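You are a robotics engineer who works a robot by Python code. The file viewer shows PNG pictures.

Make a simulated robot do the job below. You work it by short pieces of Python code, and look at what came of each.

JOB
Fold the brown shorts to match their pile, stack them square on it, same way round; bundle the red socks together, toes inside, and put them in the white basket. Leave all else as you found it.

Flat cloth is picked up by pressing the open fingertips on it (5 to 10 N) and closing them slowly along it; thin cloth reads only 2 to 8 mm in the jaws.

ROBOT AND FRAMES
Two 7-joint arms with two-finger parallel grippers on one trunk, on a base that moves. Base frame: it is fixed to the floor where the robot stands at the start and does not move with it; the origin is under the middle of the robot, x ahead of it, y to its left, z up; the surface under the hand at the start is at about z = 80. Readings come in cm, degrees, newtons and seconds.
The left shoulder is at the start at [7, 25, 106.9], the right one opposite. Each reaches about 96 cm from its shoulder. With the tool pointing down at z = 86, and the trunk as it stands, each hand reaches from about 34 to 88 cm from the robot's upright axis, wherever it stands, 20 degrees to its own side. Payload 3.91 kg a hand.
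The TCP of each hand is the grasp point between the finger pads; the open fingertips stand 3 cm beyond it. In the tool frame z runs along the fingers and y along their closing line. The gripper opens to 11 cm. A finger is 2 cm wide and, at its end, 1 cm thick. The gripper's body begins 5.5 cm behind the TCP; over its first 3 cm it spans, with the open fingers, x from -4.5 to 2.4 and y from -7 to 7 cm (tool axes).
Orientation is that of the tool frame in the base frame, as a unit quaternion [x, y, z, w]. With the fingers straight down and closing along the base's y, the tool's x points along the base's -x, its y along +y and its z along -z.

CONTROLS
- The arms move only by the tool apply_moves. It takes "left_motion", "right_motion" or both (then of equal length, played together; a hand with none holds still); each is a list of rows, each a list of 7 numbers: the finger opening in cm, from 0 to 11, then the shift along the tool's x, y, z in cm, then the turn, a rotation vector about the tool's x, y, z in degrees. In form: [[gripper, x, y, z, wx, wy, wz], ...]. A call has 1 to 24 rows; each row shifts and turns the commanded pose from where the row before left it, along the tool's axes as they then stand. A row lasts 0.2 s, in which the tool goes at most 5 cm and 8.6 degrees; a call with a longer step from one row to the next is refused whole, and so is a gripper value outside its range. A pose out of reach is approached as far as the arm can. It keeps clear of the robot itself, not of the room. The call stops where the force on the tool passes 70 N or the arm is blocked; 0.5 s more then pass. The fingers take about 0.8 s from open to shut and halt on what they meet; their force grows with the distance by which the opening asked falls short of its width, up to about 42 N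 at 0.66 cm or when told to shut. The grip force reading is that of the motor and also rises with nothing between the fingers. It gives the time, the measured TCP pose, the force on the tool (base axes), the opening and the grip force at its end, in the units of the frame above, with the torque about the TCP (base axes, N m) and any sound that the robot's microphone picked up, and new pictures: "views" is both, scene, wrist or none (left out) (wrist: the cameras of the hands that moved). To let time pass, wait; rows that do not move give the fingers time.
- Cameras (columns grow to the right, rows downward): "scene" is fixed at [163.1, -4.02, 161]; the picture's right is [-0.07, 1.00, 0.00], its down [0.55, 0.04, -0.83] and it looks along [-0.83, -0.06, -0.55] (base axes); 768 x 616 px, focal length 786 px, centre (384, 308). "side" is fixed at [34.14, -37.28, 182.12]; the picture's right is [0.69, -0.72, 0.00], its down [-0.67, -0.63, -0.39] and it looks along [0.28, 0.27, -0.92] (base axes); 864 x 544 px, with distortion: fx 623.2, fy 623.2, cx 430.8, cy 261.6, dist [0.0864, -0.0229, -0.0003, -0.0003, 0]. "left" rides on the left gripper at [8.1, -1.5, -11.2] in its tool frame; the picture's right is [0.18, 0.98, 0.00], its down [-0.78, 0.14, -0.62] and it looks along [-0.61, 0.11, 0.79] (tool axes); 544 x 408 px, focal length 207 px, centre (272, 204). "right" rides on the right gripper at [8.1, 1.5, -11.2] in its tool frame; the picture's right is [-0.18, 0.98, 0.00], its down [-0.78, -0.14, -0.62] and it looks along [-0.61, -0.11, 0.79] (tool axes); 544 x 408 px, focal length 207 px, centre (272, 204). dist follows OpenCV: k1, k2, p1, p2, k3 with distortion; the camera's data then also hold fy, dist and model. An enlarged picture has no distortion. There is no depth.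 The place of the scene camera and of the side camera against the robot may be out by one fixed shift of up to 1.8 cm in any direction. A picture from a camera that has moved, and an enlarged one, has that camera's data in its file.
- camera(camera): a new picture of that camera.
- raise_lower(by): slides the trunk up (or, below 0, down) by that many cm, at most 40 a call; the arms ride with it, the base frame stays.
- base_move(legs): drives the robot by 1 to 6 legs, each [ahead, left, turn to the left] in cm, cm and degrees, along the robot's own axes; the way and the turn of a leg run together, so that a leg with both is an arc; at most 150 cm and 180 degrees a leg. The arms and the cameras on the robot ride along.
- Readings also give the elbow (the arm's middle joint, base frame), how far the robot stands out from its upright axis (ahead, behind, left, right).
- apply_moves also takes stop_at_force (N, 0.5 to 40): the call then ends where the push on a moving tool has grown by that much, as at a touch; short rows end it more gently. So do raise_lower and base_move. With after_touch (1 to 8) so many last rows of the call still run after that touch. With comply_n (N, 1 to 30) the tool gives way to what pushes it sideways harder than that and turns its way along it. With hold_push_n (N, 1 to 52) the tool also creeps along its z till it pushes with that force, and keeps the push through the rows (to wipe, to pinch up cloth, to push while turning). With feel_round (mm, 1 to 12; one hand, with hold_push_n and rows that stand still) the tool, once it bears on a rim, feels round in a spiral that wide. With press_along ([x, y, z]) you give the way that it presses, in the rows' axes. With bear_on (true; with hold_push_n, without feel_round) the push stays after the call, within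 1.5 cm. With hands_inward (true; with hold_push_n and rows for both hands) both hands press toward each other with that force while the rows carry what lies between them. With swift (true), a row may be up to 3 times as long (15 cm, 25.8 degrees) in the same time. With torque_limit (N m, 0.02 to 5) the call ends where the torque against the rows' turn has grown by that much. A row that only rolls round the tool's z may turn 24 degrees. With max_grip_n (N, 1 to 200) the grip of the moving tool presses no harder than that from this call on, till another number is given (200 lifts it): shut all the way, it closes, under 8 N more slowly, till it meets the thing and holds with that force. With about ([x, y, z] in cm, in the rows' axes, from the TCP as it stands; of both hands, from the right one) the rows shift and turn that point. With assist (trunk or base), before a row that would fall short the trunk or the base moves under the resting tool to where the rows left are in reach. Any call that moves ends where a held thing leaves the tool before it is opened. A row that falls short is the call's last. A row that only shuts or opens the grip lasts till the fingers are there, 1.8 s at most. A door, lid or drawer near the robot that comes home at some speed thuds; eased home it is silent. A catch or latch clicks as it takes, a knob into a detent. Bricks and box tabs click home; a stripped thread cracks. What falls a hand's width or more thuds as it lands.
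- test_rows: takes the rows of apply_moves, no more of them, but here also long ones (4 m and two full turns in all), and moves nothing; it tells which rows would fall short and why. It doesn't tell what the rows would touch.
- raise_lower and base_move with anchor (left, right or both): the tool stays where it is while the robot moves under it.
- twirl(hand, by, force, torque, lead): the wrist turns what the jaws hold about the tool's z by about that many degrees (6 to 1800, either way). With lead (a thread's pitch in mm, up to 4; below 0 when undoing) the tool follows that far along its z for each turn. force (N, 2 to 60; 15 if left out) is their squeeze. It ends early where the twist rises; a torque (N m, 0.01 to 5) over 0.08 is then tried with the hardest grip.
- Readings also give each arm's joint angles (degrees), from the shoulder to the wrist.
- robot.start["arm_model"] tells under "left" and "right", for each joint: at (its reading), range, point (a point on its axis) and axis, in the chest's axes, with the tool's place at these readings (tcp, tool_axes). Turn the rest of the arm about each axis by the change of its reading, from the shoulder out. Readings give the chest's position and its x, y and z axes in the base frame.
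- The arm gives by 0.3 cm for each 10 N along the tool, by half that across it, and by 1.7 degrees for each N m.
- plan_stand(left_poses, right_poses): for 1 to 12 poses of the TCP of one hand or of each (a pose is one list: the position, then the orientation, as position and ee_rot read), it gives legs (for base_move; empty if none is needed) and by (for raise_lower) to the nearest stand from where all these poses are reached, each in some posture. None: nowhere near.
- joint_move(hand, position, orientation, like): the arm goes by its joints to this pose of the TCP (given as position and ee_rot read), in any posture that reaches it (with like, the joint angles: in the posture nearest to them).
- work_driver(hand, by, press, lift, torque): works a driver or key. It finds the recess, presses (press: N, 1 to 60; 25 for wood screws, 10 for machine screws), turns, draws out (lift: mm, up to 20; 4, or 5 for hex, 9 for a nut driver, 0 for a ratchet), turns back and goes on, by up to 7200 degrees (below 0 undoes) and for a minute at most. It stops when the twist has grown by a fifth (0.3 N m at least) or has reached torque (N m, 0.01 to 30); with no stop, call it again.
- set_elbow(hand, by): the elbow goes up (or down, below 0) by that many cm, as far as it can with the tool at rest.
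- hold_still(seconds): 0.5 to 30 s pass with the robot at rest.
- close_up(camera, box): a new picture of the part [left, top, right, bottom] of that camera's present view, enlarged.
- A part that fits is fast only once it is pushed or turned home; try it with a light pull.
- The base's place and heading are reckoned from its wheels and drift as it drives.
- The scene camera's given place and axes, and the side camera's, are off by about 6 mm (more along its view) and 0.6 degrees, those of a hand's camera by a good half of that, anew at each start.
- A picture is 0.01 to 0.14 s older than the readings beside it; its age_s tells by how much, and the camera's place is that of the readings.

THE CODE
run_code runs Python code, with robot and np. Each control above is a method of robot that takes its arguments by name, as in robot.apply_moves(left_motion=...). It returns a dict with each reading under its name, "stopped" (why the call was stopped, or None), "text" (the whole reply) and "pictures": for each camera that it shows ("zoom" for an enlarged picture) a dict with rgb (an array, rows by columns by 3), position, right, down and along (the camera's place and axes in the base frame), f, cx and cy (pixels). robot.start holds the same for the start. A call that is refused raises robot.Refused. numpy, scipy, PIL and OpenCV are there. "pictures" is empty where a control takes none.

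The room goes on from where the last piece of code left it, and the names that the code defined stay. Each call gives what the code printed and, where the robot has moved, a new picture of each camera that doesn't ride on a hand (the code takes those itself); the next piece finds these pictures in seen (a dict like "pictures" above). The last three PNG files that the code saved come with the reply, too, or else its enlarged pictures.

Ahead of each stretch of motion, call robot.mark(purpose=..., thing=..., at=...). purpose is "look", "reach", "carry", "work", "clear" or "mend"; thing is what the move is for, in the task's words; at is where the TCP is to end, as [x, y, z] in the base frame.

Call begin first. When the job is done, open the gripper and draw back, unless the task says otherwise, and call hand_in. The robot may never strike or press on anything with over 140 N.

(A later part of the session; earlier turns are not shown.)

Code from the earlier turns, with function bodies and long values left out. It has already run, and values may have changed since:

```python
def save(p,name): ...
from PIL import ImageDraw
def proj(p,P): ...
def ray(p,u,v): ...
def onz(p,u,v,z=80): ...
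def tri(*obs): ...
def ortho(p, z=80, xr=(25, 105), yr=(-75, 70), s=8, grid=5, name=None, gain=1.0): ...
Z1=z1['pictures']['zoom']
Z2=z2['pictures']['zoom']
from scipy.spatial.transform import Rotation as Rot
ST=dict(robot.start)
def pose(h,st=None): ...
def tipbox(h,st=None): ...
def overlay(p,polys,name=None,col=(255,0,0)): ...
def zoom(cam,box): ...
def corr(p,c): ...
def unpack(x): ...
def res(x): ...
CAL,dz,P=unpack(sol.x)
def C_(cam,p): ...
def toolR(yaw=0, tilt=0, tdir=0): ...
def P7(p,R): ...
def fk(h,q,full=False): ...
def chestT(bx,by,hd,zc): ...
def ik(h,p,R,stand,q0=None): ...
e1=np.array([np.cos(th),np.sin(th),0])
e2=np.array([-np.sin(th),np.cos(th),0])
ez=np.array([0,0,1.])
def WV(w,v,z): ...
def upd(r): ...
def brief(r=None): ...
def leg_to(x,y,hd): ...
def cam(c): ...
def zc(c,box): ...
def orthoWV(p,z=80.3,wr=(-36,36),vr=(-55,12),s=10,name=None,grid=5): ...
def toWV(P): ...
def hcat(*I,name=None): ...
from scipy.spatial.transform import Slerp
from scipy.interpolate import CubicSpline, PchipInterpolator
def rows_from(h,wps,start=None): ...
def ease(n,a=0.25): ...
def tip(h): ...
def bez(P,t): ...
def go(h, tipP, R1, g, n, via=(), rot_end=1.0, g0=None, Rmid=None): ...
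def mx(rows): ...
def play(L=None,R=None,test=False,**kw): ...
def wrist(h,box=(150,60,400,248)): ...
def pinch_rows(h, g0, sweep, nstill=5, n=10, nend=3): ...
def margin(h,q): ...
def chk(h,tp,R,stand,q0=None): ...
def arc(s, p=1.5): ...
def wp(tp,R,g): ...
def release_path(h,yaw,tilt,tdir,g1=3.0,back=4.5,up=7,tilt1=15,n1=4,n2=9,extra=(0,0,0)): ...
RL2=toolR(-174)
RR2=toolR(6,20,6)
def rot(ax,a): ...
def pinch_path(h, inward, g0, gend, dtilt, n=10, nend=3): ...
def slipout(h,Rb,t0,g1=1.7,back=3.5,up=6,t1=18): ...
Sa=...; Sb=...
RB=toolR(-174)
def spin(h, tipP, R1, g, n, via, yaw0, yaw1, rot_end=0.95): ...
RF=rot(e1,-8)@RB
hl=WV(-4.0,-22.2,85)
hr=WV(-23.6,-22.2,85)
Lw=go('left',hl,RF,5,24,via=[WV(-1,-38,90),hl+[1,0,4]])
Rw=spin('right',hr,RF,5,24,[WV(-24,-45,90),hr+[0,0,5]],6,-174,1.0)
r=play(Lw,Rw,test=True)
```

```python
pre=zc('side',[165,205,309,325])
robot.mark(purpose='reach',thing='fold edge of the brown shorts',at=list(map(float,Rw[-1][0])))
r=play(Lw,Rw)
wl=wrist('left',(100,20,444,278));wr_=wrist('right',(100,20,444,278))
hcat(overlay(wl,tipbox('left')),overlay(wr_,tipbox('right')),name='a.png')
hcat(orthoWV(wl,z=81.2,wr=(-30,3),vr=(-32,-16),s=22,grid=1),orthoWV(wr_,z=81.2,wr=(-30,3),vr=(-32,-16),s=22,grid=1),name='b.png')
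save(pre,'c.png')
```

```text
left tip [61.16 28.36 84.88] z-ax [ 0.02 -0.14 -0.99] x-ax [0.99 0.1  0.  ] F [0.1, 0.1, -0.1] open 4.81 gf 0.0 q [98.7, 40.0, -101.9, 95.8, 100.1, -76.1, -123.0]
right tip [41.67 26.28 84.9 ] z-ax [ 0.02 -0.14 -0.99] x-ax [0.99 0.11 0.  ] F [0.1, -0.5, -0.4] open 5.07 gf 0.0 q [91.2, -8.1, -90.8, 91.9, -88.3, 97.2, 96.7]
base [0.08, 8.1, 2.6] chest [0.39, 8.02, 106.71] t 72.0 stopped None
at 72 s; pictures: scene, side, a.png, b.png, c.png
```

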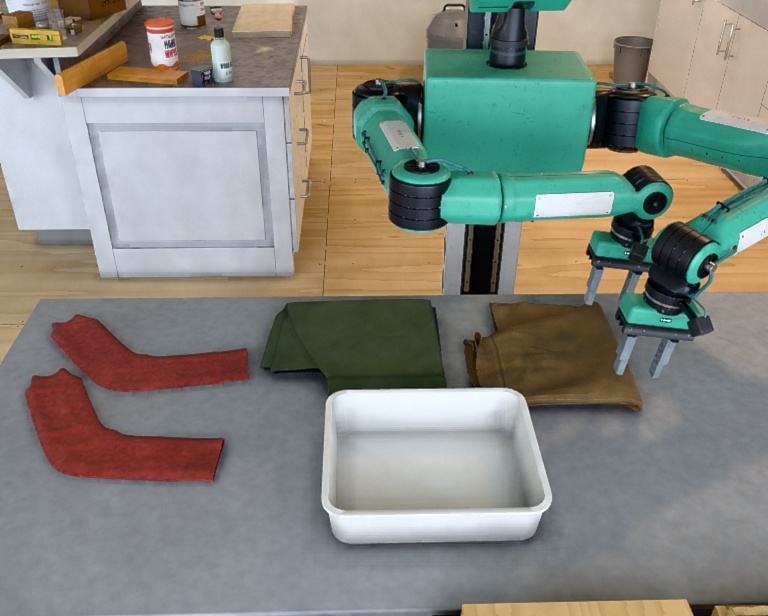

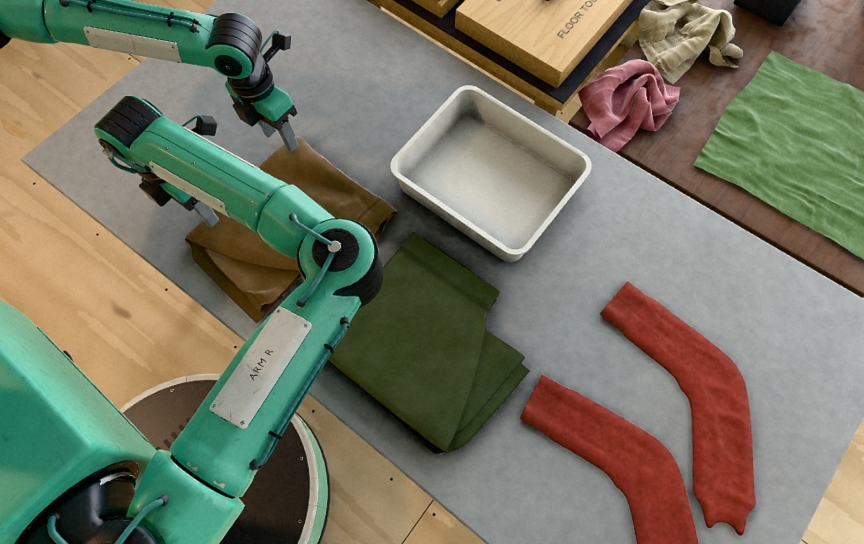

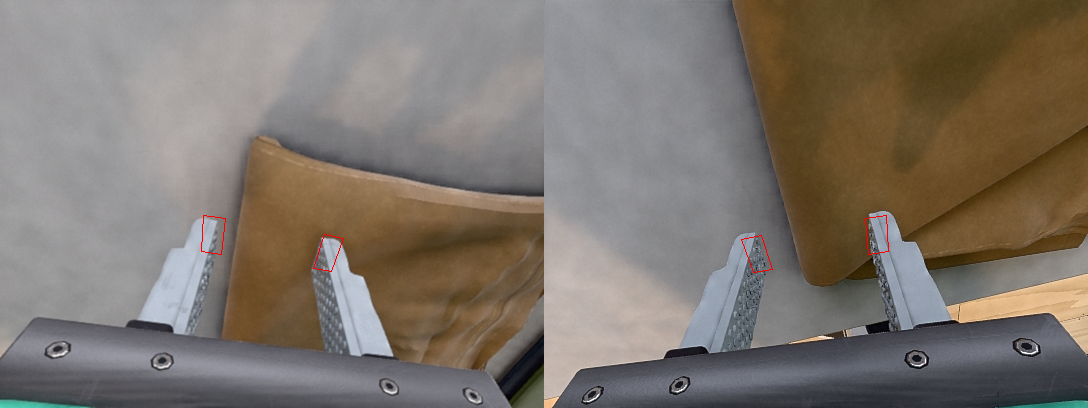

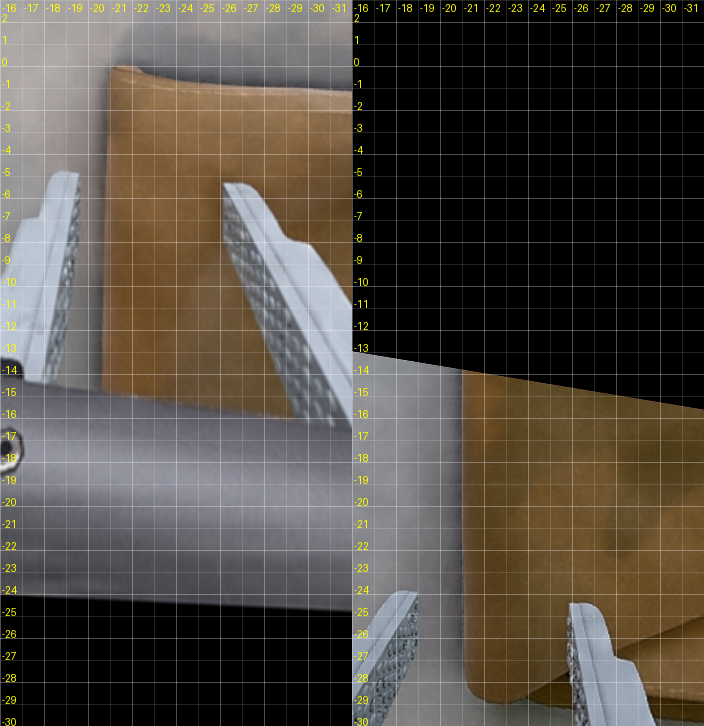

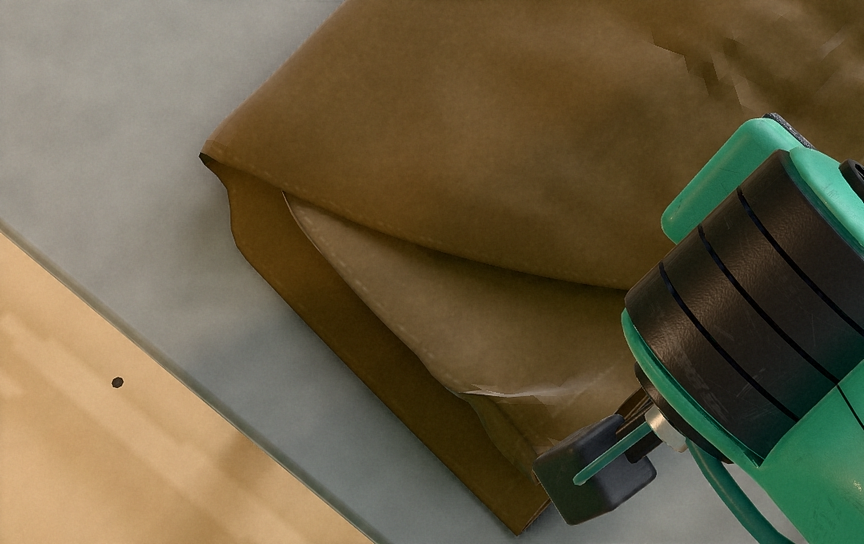

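```python
robot.mark(purpose='reach',thing='fold edge of the brown shorts',at=list(map(float,WV(-23,-22.4,83.7))))
r=play(go('left',WV(-4.1,-22.7,81.3),RF,5.2,5),go('right',WV(-23.0,-22.8,81.1),RF,5.2,5))
m0={h:np.array(ST[h+'_moment']) for h in('left','right')}
still=[[5.2,0,0,0,0,0,0]]*6
r=upd(robot.apply_moves(left_motion=still,right_motion=still,hold_push_n=7,bear_on=True));brief()
for h in('left','right'):print(h,toWV(tip(h)),'moment about e1',(np.array(ST[h+'_moment']))@e1,m0[h])
wl=wrist('left',(150,90,400,278));wr_=wrist('right',(150,90,400,278))
hcat(overlay(wl,[]),overlay(wr_,[]),name='a.png');save(zoom('scene',[560,320,700,432]),'b.png')
```

```text
left tip [61.2  27.82 81.3 ] z-ax [ 0.02 -0.14 -0.99] x-ax [0.99 0.1  0.  ] F [0.2, -0.1, 0.0] open 5.1 gf 0.0 q [95.4, 39.3, -102.5, 95.4, 97.5, -73.5, -122.5]
right tip [42.45 25.78 81.06] z-ax [ 0.01 -0.14 -0.99] x-ax [0.99 0.1  0.  ] F [-0.1, -0.6, 0.0] open 5.07 gf 0.1 q [88.4, -7.1, -93.9, 91.6, -91.2, 94.3, 96.0]
base [0.08, 8.1, 2.6] chest [0.4, 8.03, 106.72] t 73.4 stopped None
left tip [61.18 27.64 80.61] z-ax [ 0.01 -0.14 -0.99] x-ax [ 0.99  0.1  -0.01] F [-0.2, 1.8, 5.9] open 5.1 gf 0.1 q [94.6, 38.8, -102.6, 94.8, 97.2, -73.4, -122.5]
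right tip [42.39 25.7  80.42] z-ax [ 0.01 -0.14 -0.99] x-ax [0.99 0.1  0.  ] F [0.4, 0.2, 6.5] open 5.07 gf 0.0 q [87.9, -7.0, -94.4, 91.6, -91.7, 93.8, 95.9]
base [0.08, 8.1, 2.6] chest [0.29, 8.02, 106.7] t 74.7 stopped None
left [ -4.1  -22.9   80.61] moment about e1 -0.07642589773143227 [0.   0.03 0.  ]
right [-22.98 -22.86  80.42] moment about e1 0.07379767120648527 [ 0.09 -0.01 -0.01]
at 75 s; pictures: scene, side, a.png, b.png
```

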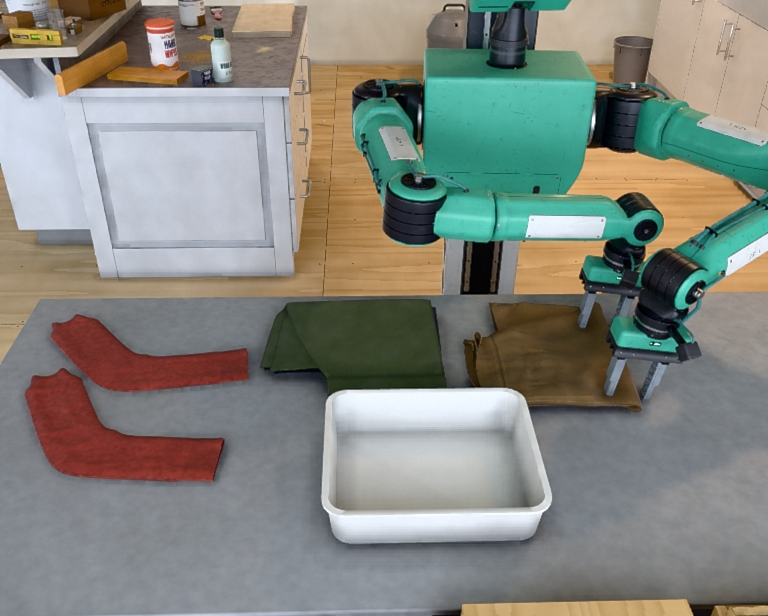

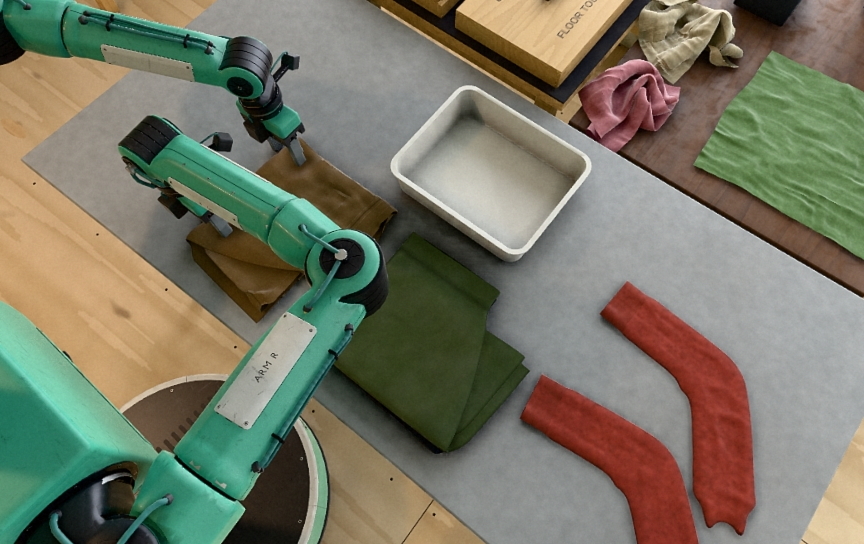

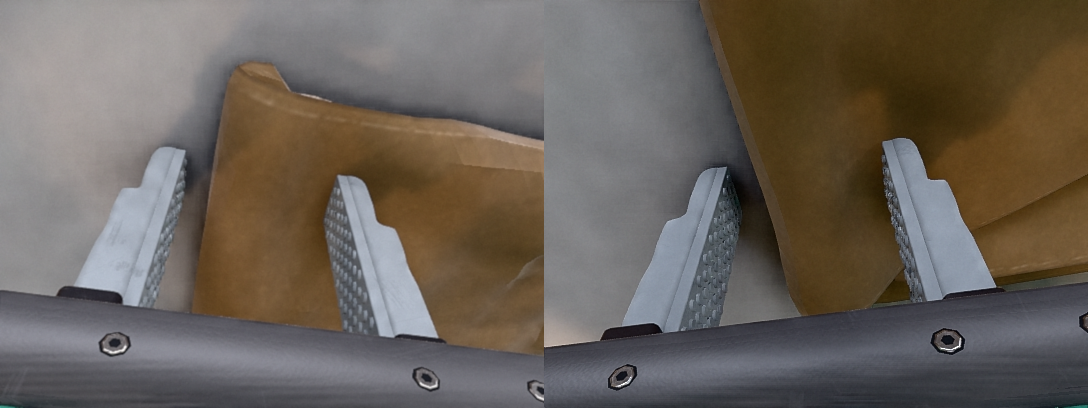

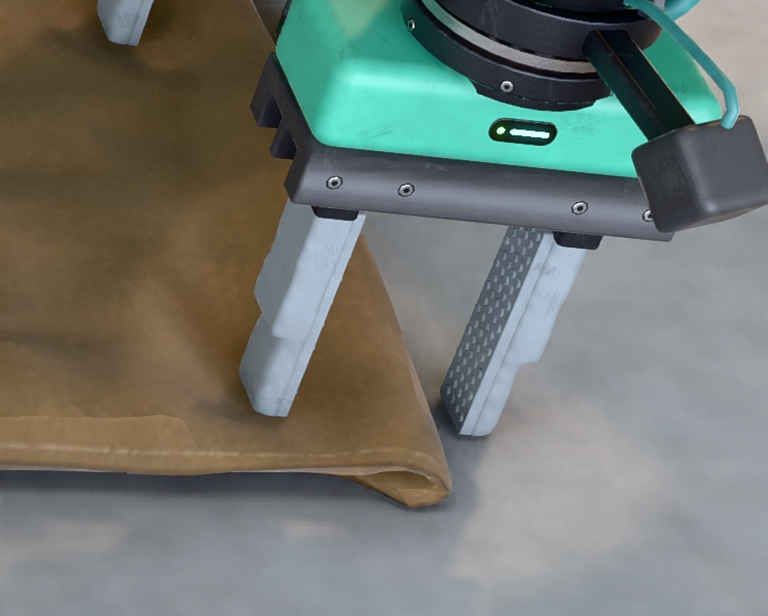

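```python
def pinch_path2(h,inward,g0,gend,tau0,hh,n=12,nend=4):
    p,R=pose(h);sg=-np.sign(R[:,1]@inward);I=p+3*R[:,2]-sg*R[:,1]*g0/2;ax=np.cross(-ez,inward);W=[]
    t0=np.degrees(np.arcsin(hh/(g0+1)))
    for i in range(1,n+1):
        g=g0*(1-i/n);ge=max(g,gend);Rq=rot(ax,np.degrees(np.arcsin(hh/(ge+1)))-t0)@R
        W.append((I+sg*Rq[:,1]*ge/2-3*Rq[:,2],Rq,max(g,0)))
    return W+[W[-1]]*nend
Lw=pinch_path2('left',-e2,5.1,1.2,8,0.82);Rw=pinch_path2('right',-e2,5.1,1.2,8,0.8)
r=play(Lw,Rw,test=True)
r=play(Lw,Rw,hold_push_n=7)
print(toWV(tip('left')),toWV(tip('right')))
wl=wrist('left',(150,90,400,278));wr_=wrist('right',(150,90,400,278))
hcat(overlay(wl,[]),overlay(wr_,[]),name='a.png');save(zoom('scene',[560,320,700,432]),'b.png');save(zoom('side',[165,185,309,305]),'c.png')
```

```text
{'left_motion': (np.float64(0.18), np.float64(3.45)), 'right_motion': (np.float64(0.18), np.float64(3.35))}
every row is in reach
left tip [61.32 25.78 80.86] z-ax [ 0.04 -0.38 -0.92] x-ax [ 0.99  0.1  -0.  ] F [-1.2, 0.8, 5.9] open 1.38 gf 40.9 q [89.2, 43.3, -96.7, 95.7, 102.3, -64.6, -128.3]
right tip [42.62 23.8  80.62] z-ax [ 0.04 -0.37 -0.93] x-ax [ 1.   0.1 -0. ] F [1.4, 1.2, 7.5] open 1.17 gf 38.2 q [90.1, -11.9, -98.2, 86.0, -87.6, 103.4, 95.1]
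base [0.08, 8.1, 2.6] chest [0.25, 8.06, 106.69] t 78.3 stopped None
[ -4.15 -24.76  80.86] [-22.96 -24.78  80.62]
at 78 s; pictures: scene, side, a.png, b.png, c.png
```

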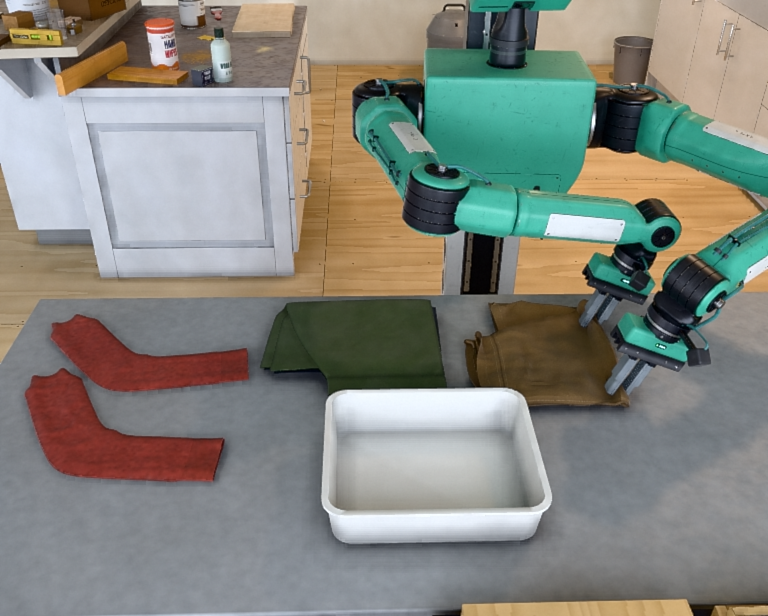

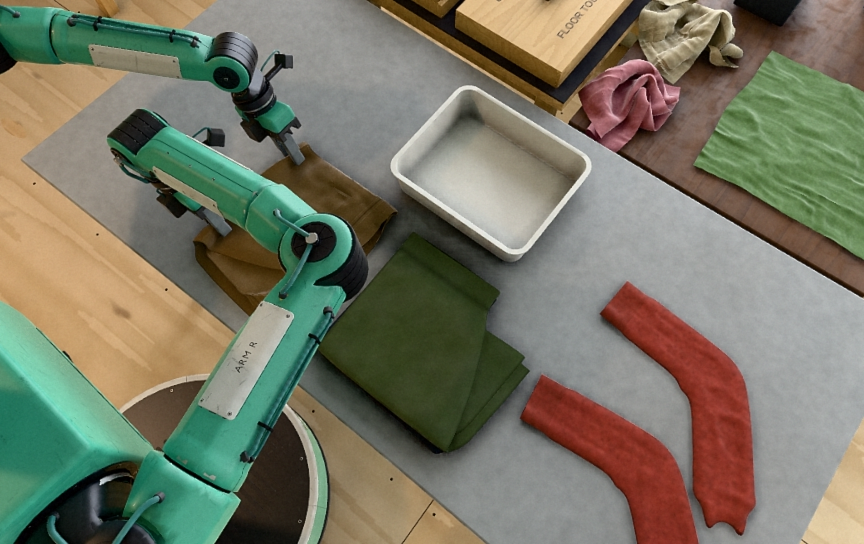

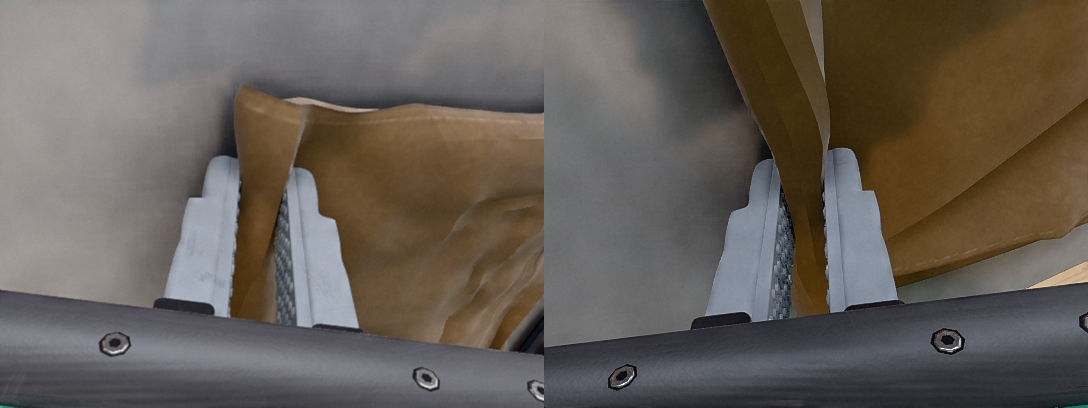

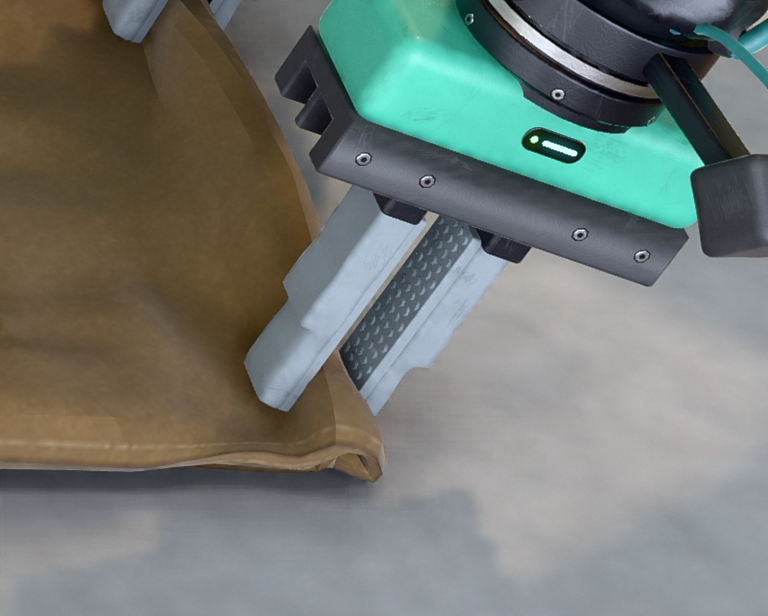

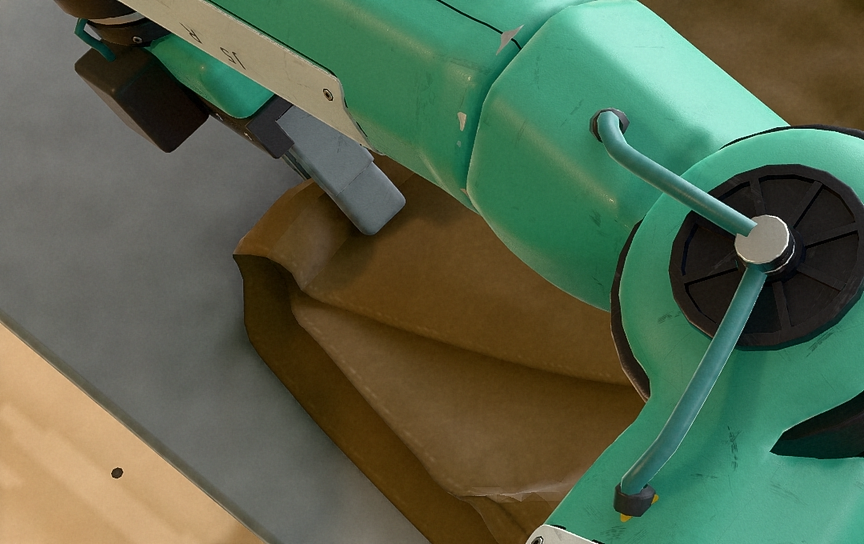

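```python
tl0=tip('left');tr0=tip('right');RL0=pose('left')[1];RR0=pose('right')[1]
mid0=(tl0+tr0)/2;HL=tl0-mid0;HR=tr0-mid0;HL[2]=0;HR[2]=0
def sm(x): x=np.clip(x,0,1);return x*x*(3-2*x)
Lw=[];Rw=[];N=24
for i in range(1,N+1):
    u=sm(i/15)*0.6+0.4*min(1,i/15);k=np.clip((i-9)/15,0,1);k=0.45*sm(k)+0.55*k
    m=mid0+ez*30*u-e2*12*u+e1*(9*sm(k))
    Rz=rot(ez,90*k);dt=rot(e1,7*u)
    Lw.append(wp(m+Rz@HL+ez*(tl0[2]-mid0[2]),Rz@dt@RL0,0));Rw.append(wp(m+Rz@HR+ez*(tr0[2]-mid0[2]),Rz@dt@RR0,0))
r=play(Lw,Rw,test=True)
robot.mark(purpose='carry',thing='folded brown shorts to their pile',at=list(map(float,Rw[-1][0])))
if 'every row' in r['text']:
    r=play(Lw,Rw)
    hcat(overlay(cam('left'),[]),overlay(cam('right'),[]),name='a.png')
    save(zoom('scene',[420,170,740,427]),'b.png')
```

```text
{'left_motion': (np.float64(2.82), np.float64(7.34)), 'right_motion': (np.float64(2.97), np.float64(7.34))}
every row is in reach
left tip [ 61.38  22.85 110.49] z-ax [ 0.26  0.03 -0.96] x-ax [-0.1   0.99  0.  ] F [0.3, -0.6, -0.9] open 1.17 gf 31.3 q [126.5, 29.0, -102.9, 91.7, 107.8, -88.2, -26.8]
right tip [ 63.13   4.33 110.47] z-ax [ 0.25  0.03 -0.97] x-ax [-0.1  1.   0. ] F [0.1, 0.3, -1.0] open 0.7 gf 36.3 q [116.5, 23.5, -89.4, 86.9, -79.3, 95.1, -28.7]
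base [0.08, 8.1, 2.6] chest [0.42, 7.89, 106.73] t 84.2 stopped None
at 85 s; pictures: scene, side, a.png, b.png
```

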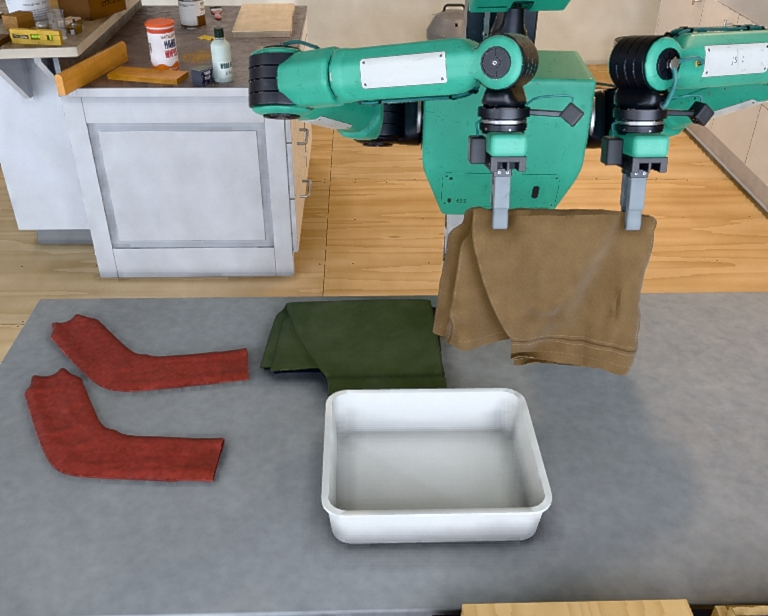

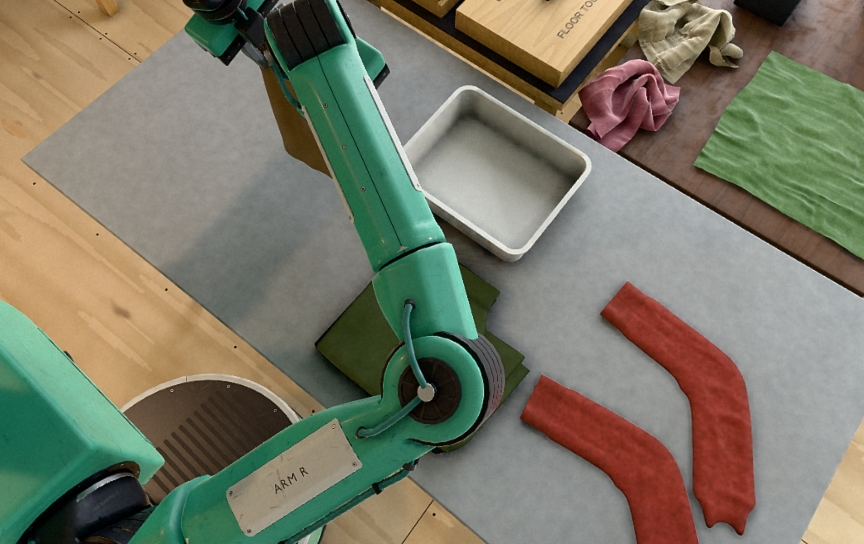

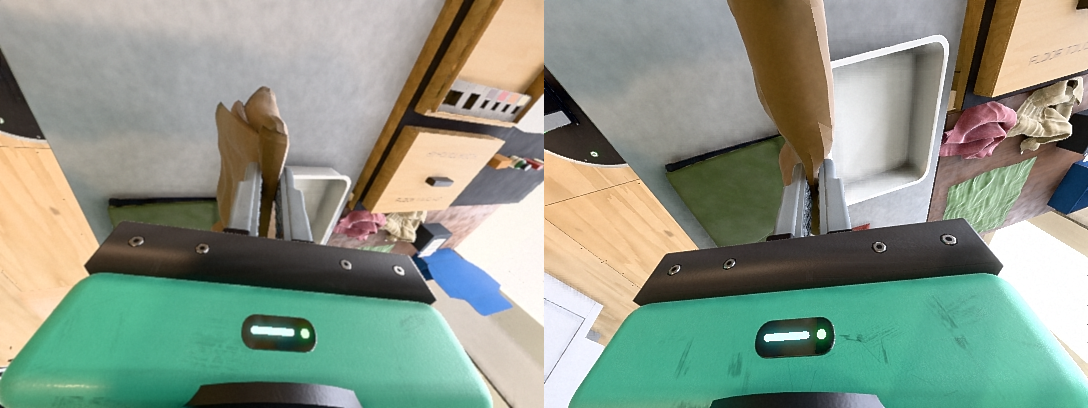

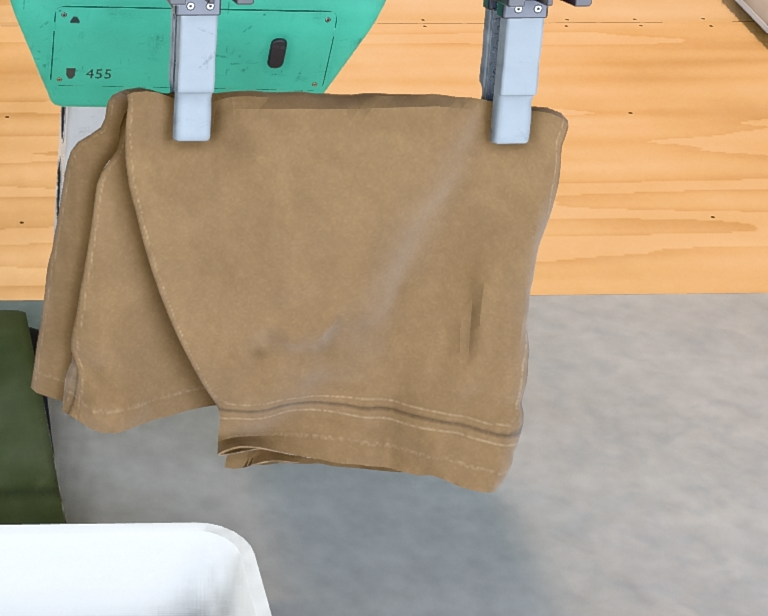

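```python
robot.mark(purpose='carry',thing='folded brown shorts to their pile',at=[59,-24,113])
r=upd(robot.base_move(legs=[leg_to(-5,-20,2.6)]));brief()
kw=dict(z=82.2,xr=(35,72),yr=(-36,2),s=16,grid=2)
hcat(ortho(C_('side',Z2),**kw),ortho(C_('scene',Z1),**kw),name='a.png')
wl=corr(cam('left'),CAL['L']*0);wr_=cam('right')
hcat(ortho(wl,**kw),ortho(wr_,**kw),name='b.png')
overlay(zc('scene',[230,130,550,387]),np.concatenate([tipbox('left'),tipbox('right')]),'c.png')
```

```text
left tip [ 56.37  -5.71 110.51] z-ax [ 0.26  0.03 -0.96] x-ax [-0.1   0.99  0.01] F [0.2, -0.1, -0.9] open 1.17 gf 31.9 q [126.5, 29.0, -102.9, 91.7, 107.8, -88.2, -26.8]
right tip [ 58.03 -24.24 110.41] z-ax [ 0.25  0.02 -0.97] x-ax [-0.1  1.   0. ] F [0.1, -0.2, -1.1] open 0.7 gf 36.7 q [116.5, 23.6, -89.4, 87.1, -79.3, 95.1, -28.6]
base [-5.31, -20.1, 2.8] chest [-4.64, -20.42, 106.72] t 87.2 stopped None
at 89 s; pictures: scene, side, a.png, b.png, c.png
```

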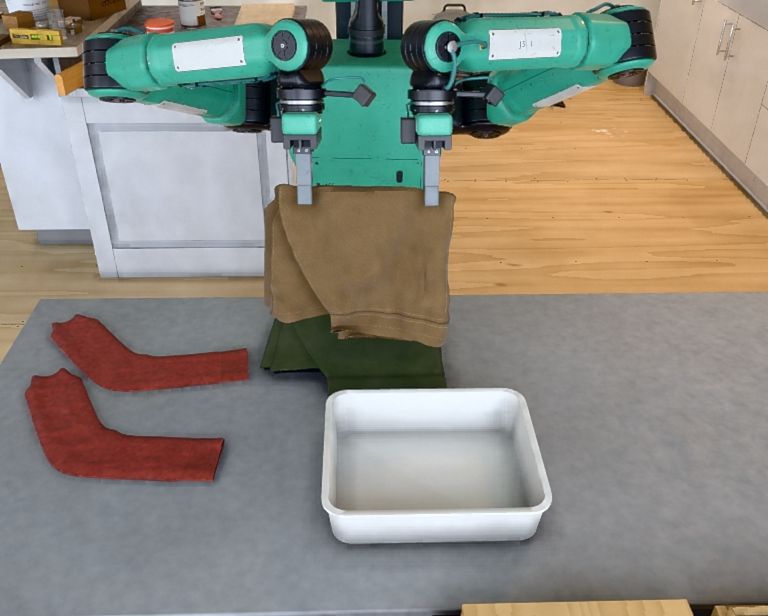

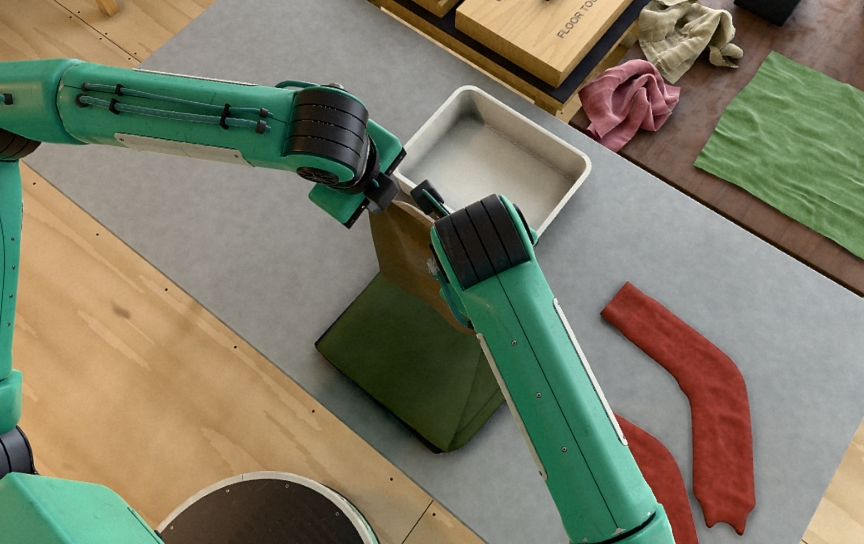

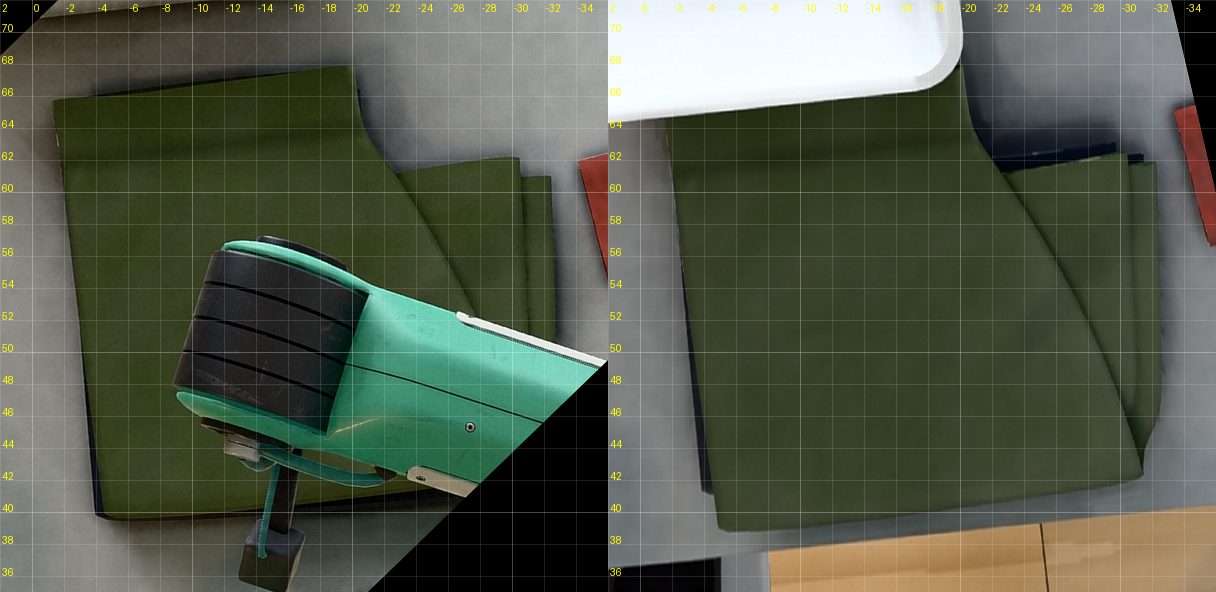

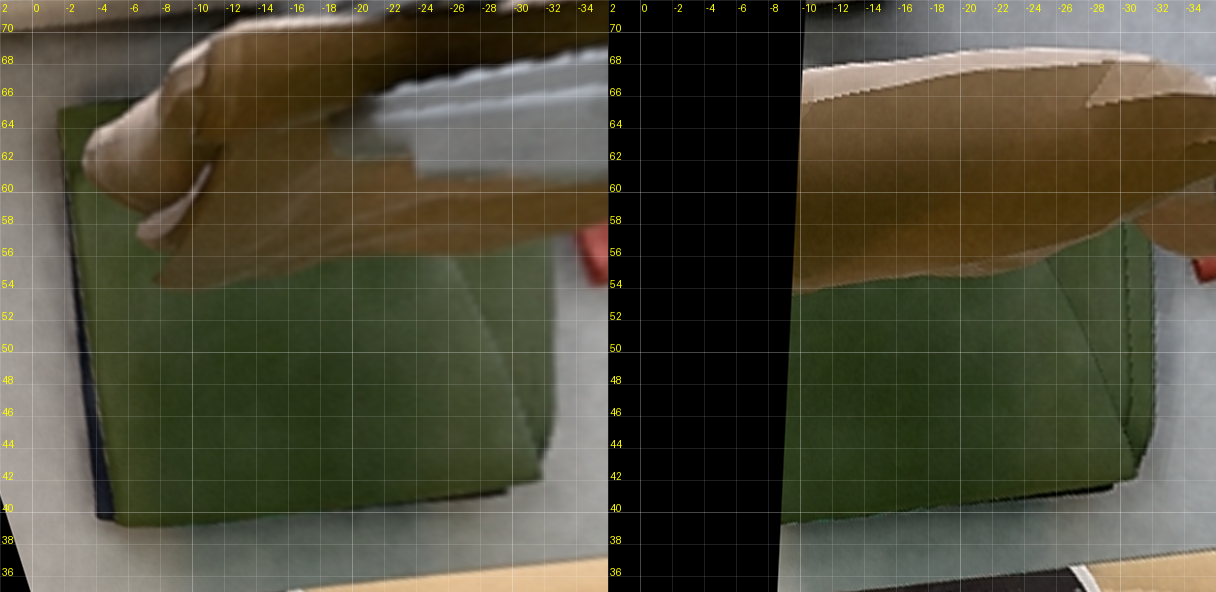

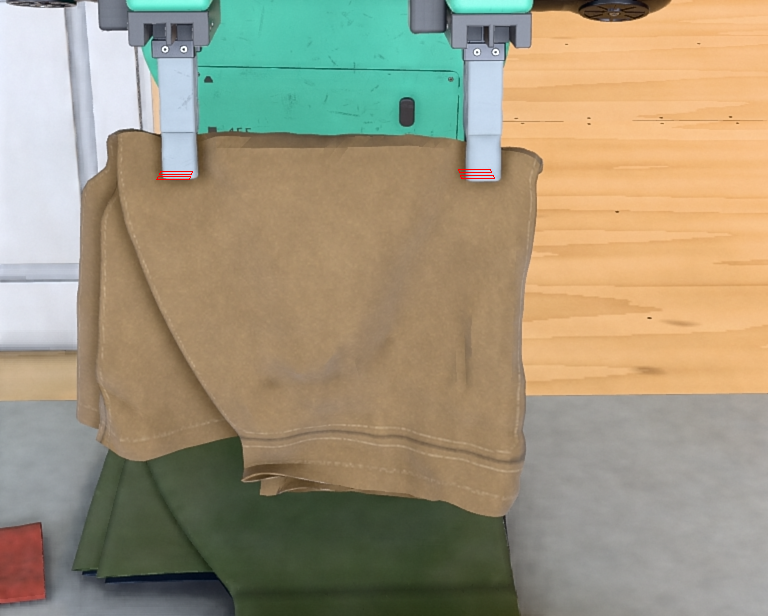

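```python
tp_=np.radians(6.7);pa=np.array([np.cos(tp_),np.sin(tp_),0]);pb=np.array([-np.sin(tp_),np.cos(tp_),0]);P0=np.array([39.25,-4.9,0])
def AB(a,b,z):return P0+a*pa+b*pb+z*ez
def toAB(P):d=np.asarray(P)-P0;return np.array([d@pa,d@pb,d[2]])
print(toAB(tip('left')),toAB(tip('right')))
bL,bR=-3.2,-21.95
RP=toolR(-83.3,15,6.7)
Lw=go('left',AB(29.0,bL,106.5),RP,0,12,via=[AB(26,bL,110.3)],g0=0);Rw=go('right',AB(29.0,bR,106.5),RP,0,12,via=[AB(26,bR,110.3)],g0=0)
r=play(Lw,Rw,test=True)
robot.mark(purpose='carry',thing='folded brown shorts to their pile',at=list(map(float,Rw[-1][0])))
if 'every row' in r['text']:
    r=play(Lw,Rw)
    hcat(overlay(wrist('left',(100,0,444,258)),[]),overlay(wrist('right',(100,0,444,258)),[]),name='a.png')
    overlay(zc('scene',[220,190,520,430]),np.concatenate([tipbox('left'),tipbox('right')]),'c.png')
```

```text
[ 16.91  -2.8  110.51] [ 16.39 -21.39 110.41]
{'left_motion': (np.float64(1.34), np.float64(0.1)), 'right_motion': (np.float64(1.38), np.float64(0.13))}
every row is in reach
left tip [ 68.43  -4.65 106.47] z-ax [ 0.26  0.03 -0.97] x-ax [-0.11  0.99  0.  ] F [0.4, -1.2, -0.9] open 1.17 gf 32.4 q [117.8, 20.4, -105.4, 68.8, 104.3, -85.1, -40.1]
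right tip [ 70.61 -23.22 106.43] z-ax [ 0.26  0.03 -0.97] x-ax [-0.11  0.99  0.  ] F [-0.2, 1.1, -1.1] open 0.7 gf 37.2 q [109.9, 14.0, -91.9, 61.7, -84.9, 90.7, -46.0]
base [-5.32, -20.09, 2.8] chest [-4.53, -20.38, 106.81] t 92.8 stopped None
at 94 s; pictures: scene, side, a.png, c.png
```

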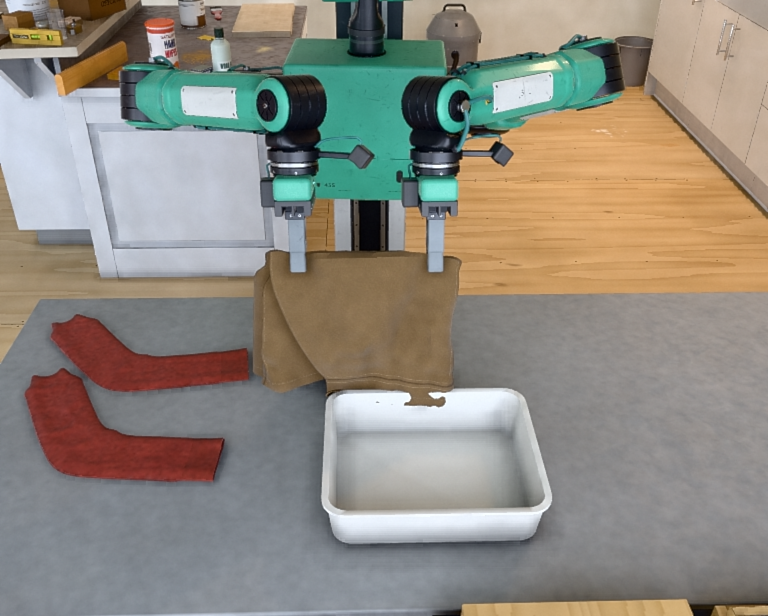

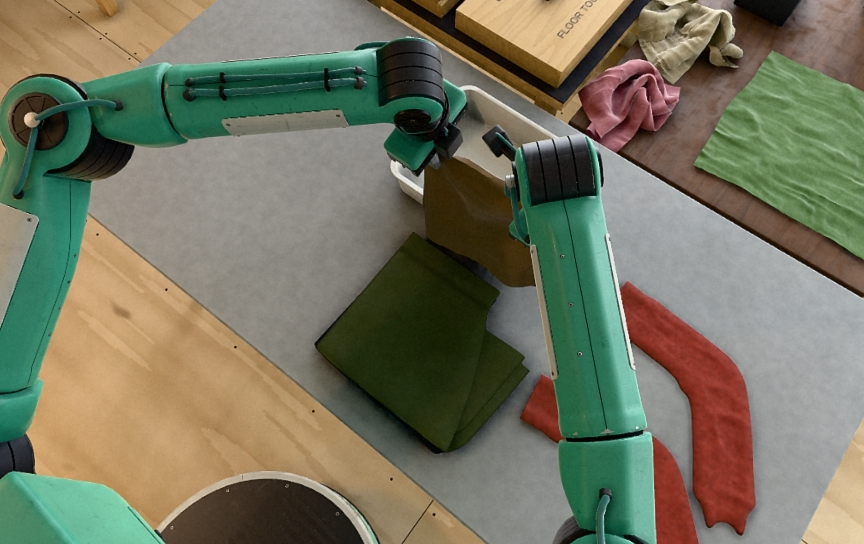

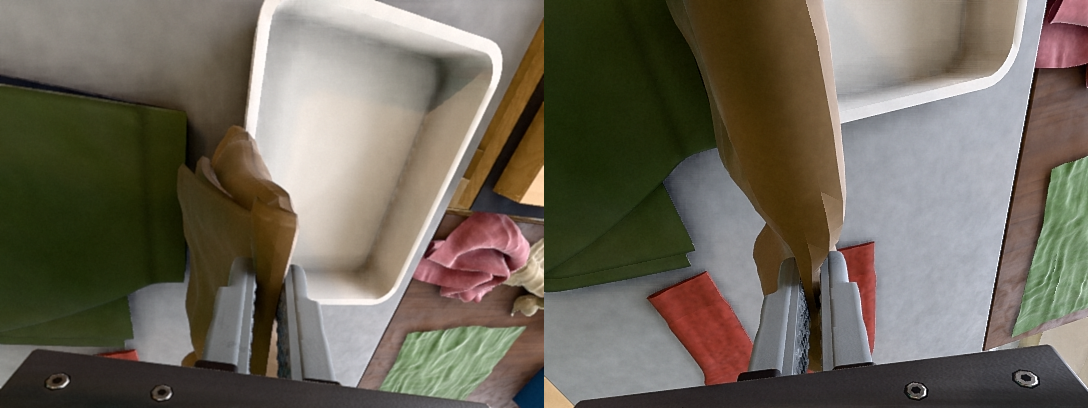

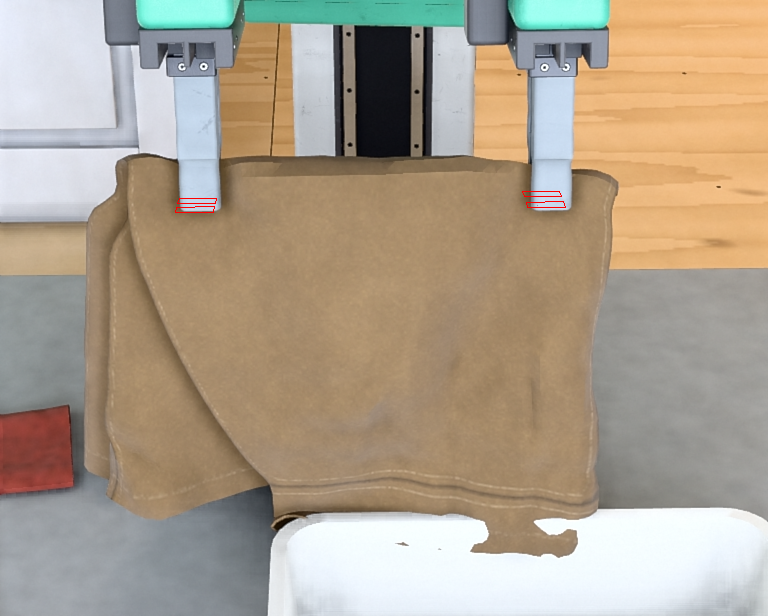

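```python
key=np.array([(29,106.5),(26.3,103.3),(23,99),(15,91.7),(7.2,85.3),(4.0,83.9)])
Ls=np.concatenate([[0],np.cumsum(np.linalg.norm(np.diff(key,axis=0),axis=1))]);sp=PchipInterpolator(Ls/Ls[-1],key)
Lw=[];Rw=[]
for s in ease(22,0.2):
    a,z=sp(s);R=toolR(-83.3,15+28*s,6.7);Lw.append(wp(AB(a,bL,z),R,0));Rw.append(wp(AB(a,bR,z-0.15*s),R,0))
r=play(Lw,Rw,test=True)
robot.mark(purpose='carry',thing='folded brown shorts onto their pile',at=list(map(float,Rw[-1][0])))
GREEN=[(39.25,-4.6),(65.7,-1.4),(67.9,-20),(64,-20.5),(61.2,-22.7),(62.2,-30.3),(61,-30.5),(61,-32.4),(46,-32.4),(42.1,-31.3),(39.25,-4.6)]
def orthoG(p,z,**k):
    kw=dict(xr=(33,75),yr=(-38,4),s=15,grid=2);kw.update(k);I=ortho(p,z=z,**kw);D=ImageDraw.Draw(I)
    D.line([((kw['yr'][1]-y)*kw['s'],(kw['xr'][1]-x)*kw['s']) for x,y in GREEN],fill=(0,255,0));return I
if 'every row' in r['text']:
    r=play(Lw,Rw)
    hcat(overlay(wrist('left',(100,0,444,258)),[]),overlay(wrist('right',(100,0,444,258)),[]),name='a.png')
    Sa=zc('side',[290,210,560,470]);Sb=zc('scene',[230,240,490,448]);hcat(orthoG(Sa,83.5),orthoG(Sb,83.5),name='b.png');save(Sb,'c.png')
```

```text
{'left_motion': (np.float64(1.91), np.float64(1.49)), 'right_motion': (np.float64(1.92), np.float64(1.49))}
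every row is in reach
left tip [43.65 -7.75 83.88] z-ax [ 0.68  0.08 -0.73] x-ax [-0.12  0.99 -0.  ] F [2.5, 0.0, 1.7] open 1.12 gf 29.8 q [108.9, 25.9, -121.9, 137.5, 44.7, -83.4, 35.0]
right tip [ 45.9  -26.37  83.8 ] z-ax [ 0.68  0.09 -0.73] x-ax [-0.12  0.99  0.  ] F [2.1, 1.2, 2.7] open 0.7 gf 37.0 q [96.4, 31.9, -109.8, 135.6, -141.0, 85.2, 17.5]
base [-5.31, -20.09, 2.8] chest [-4.65, -20.39, 106.81] t 98.6 stopped None
at 99 s; pictures: scene, side, a.png, b.png, c.png
```

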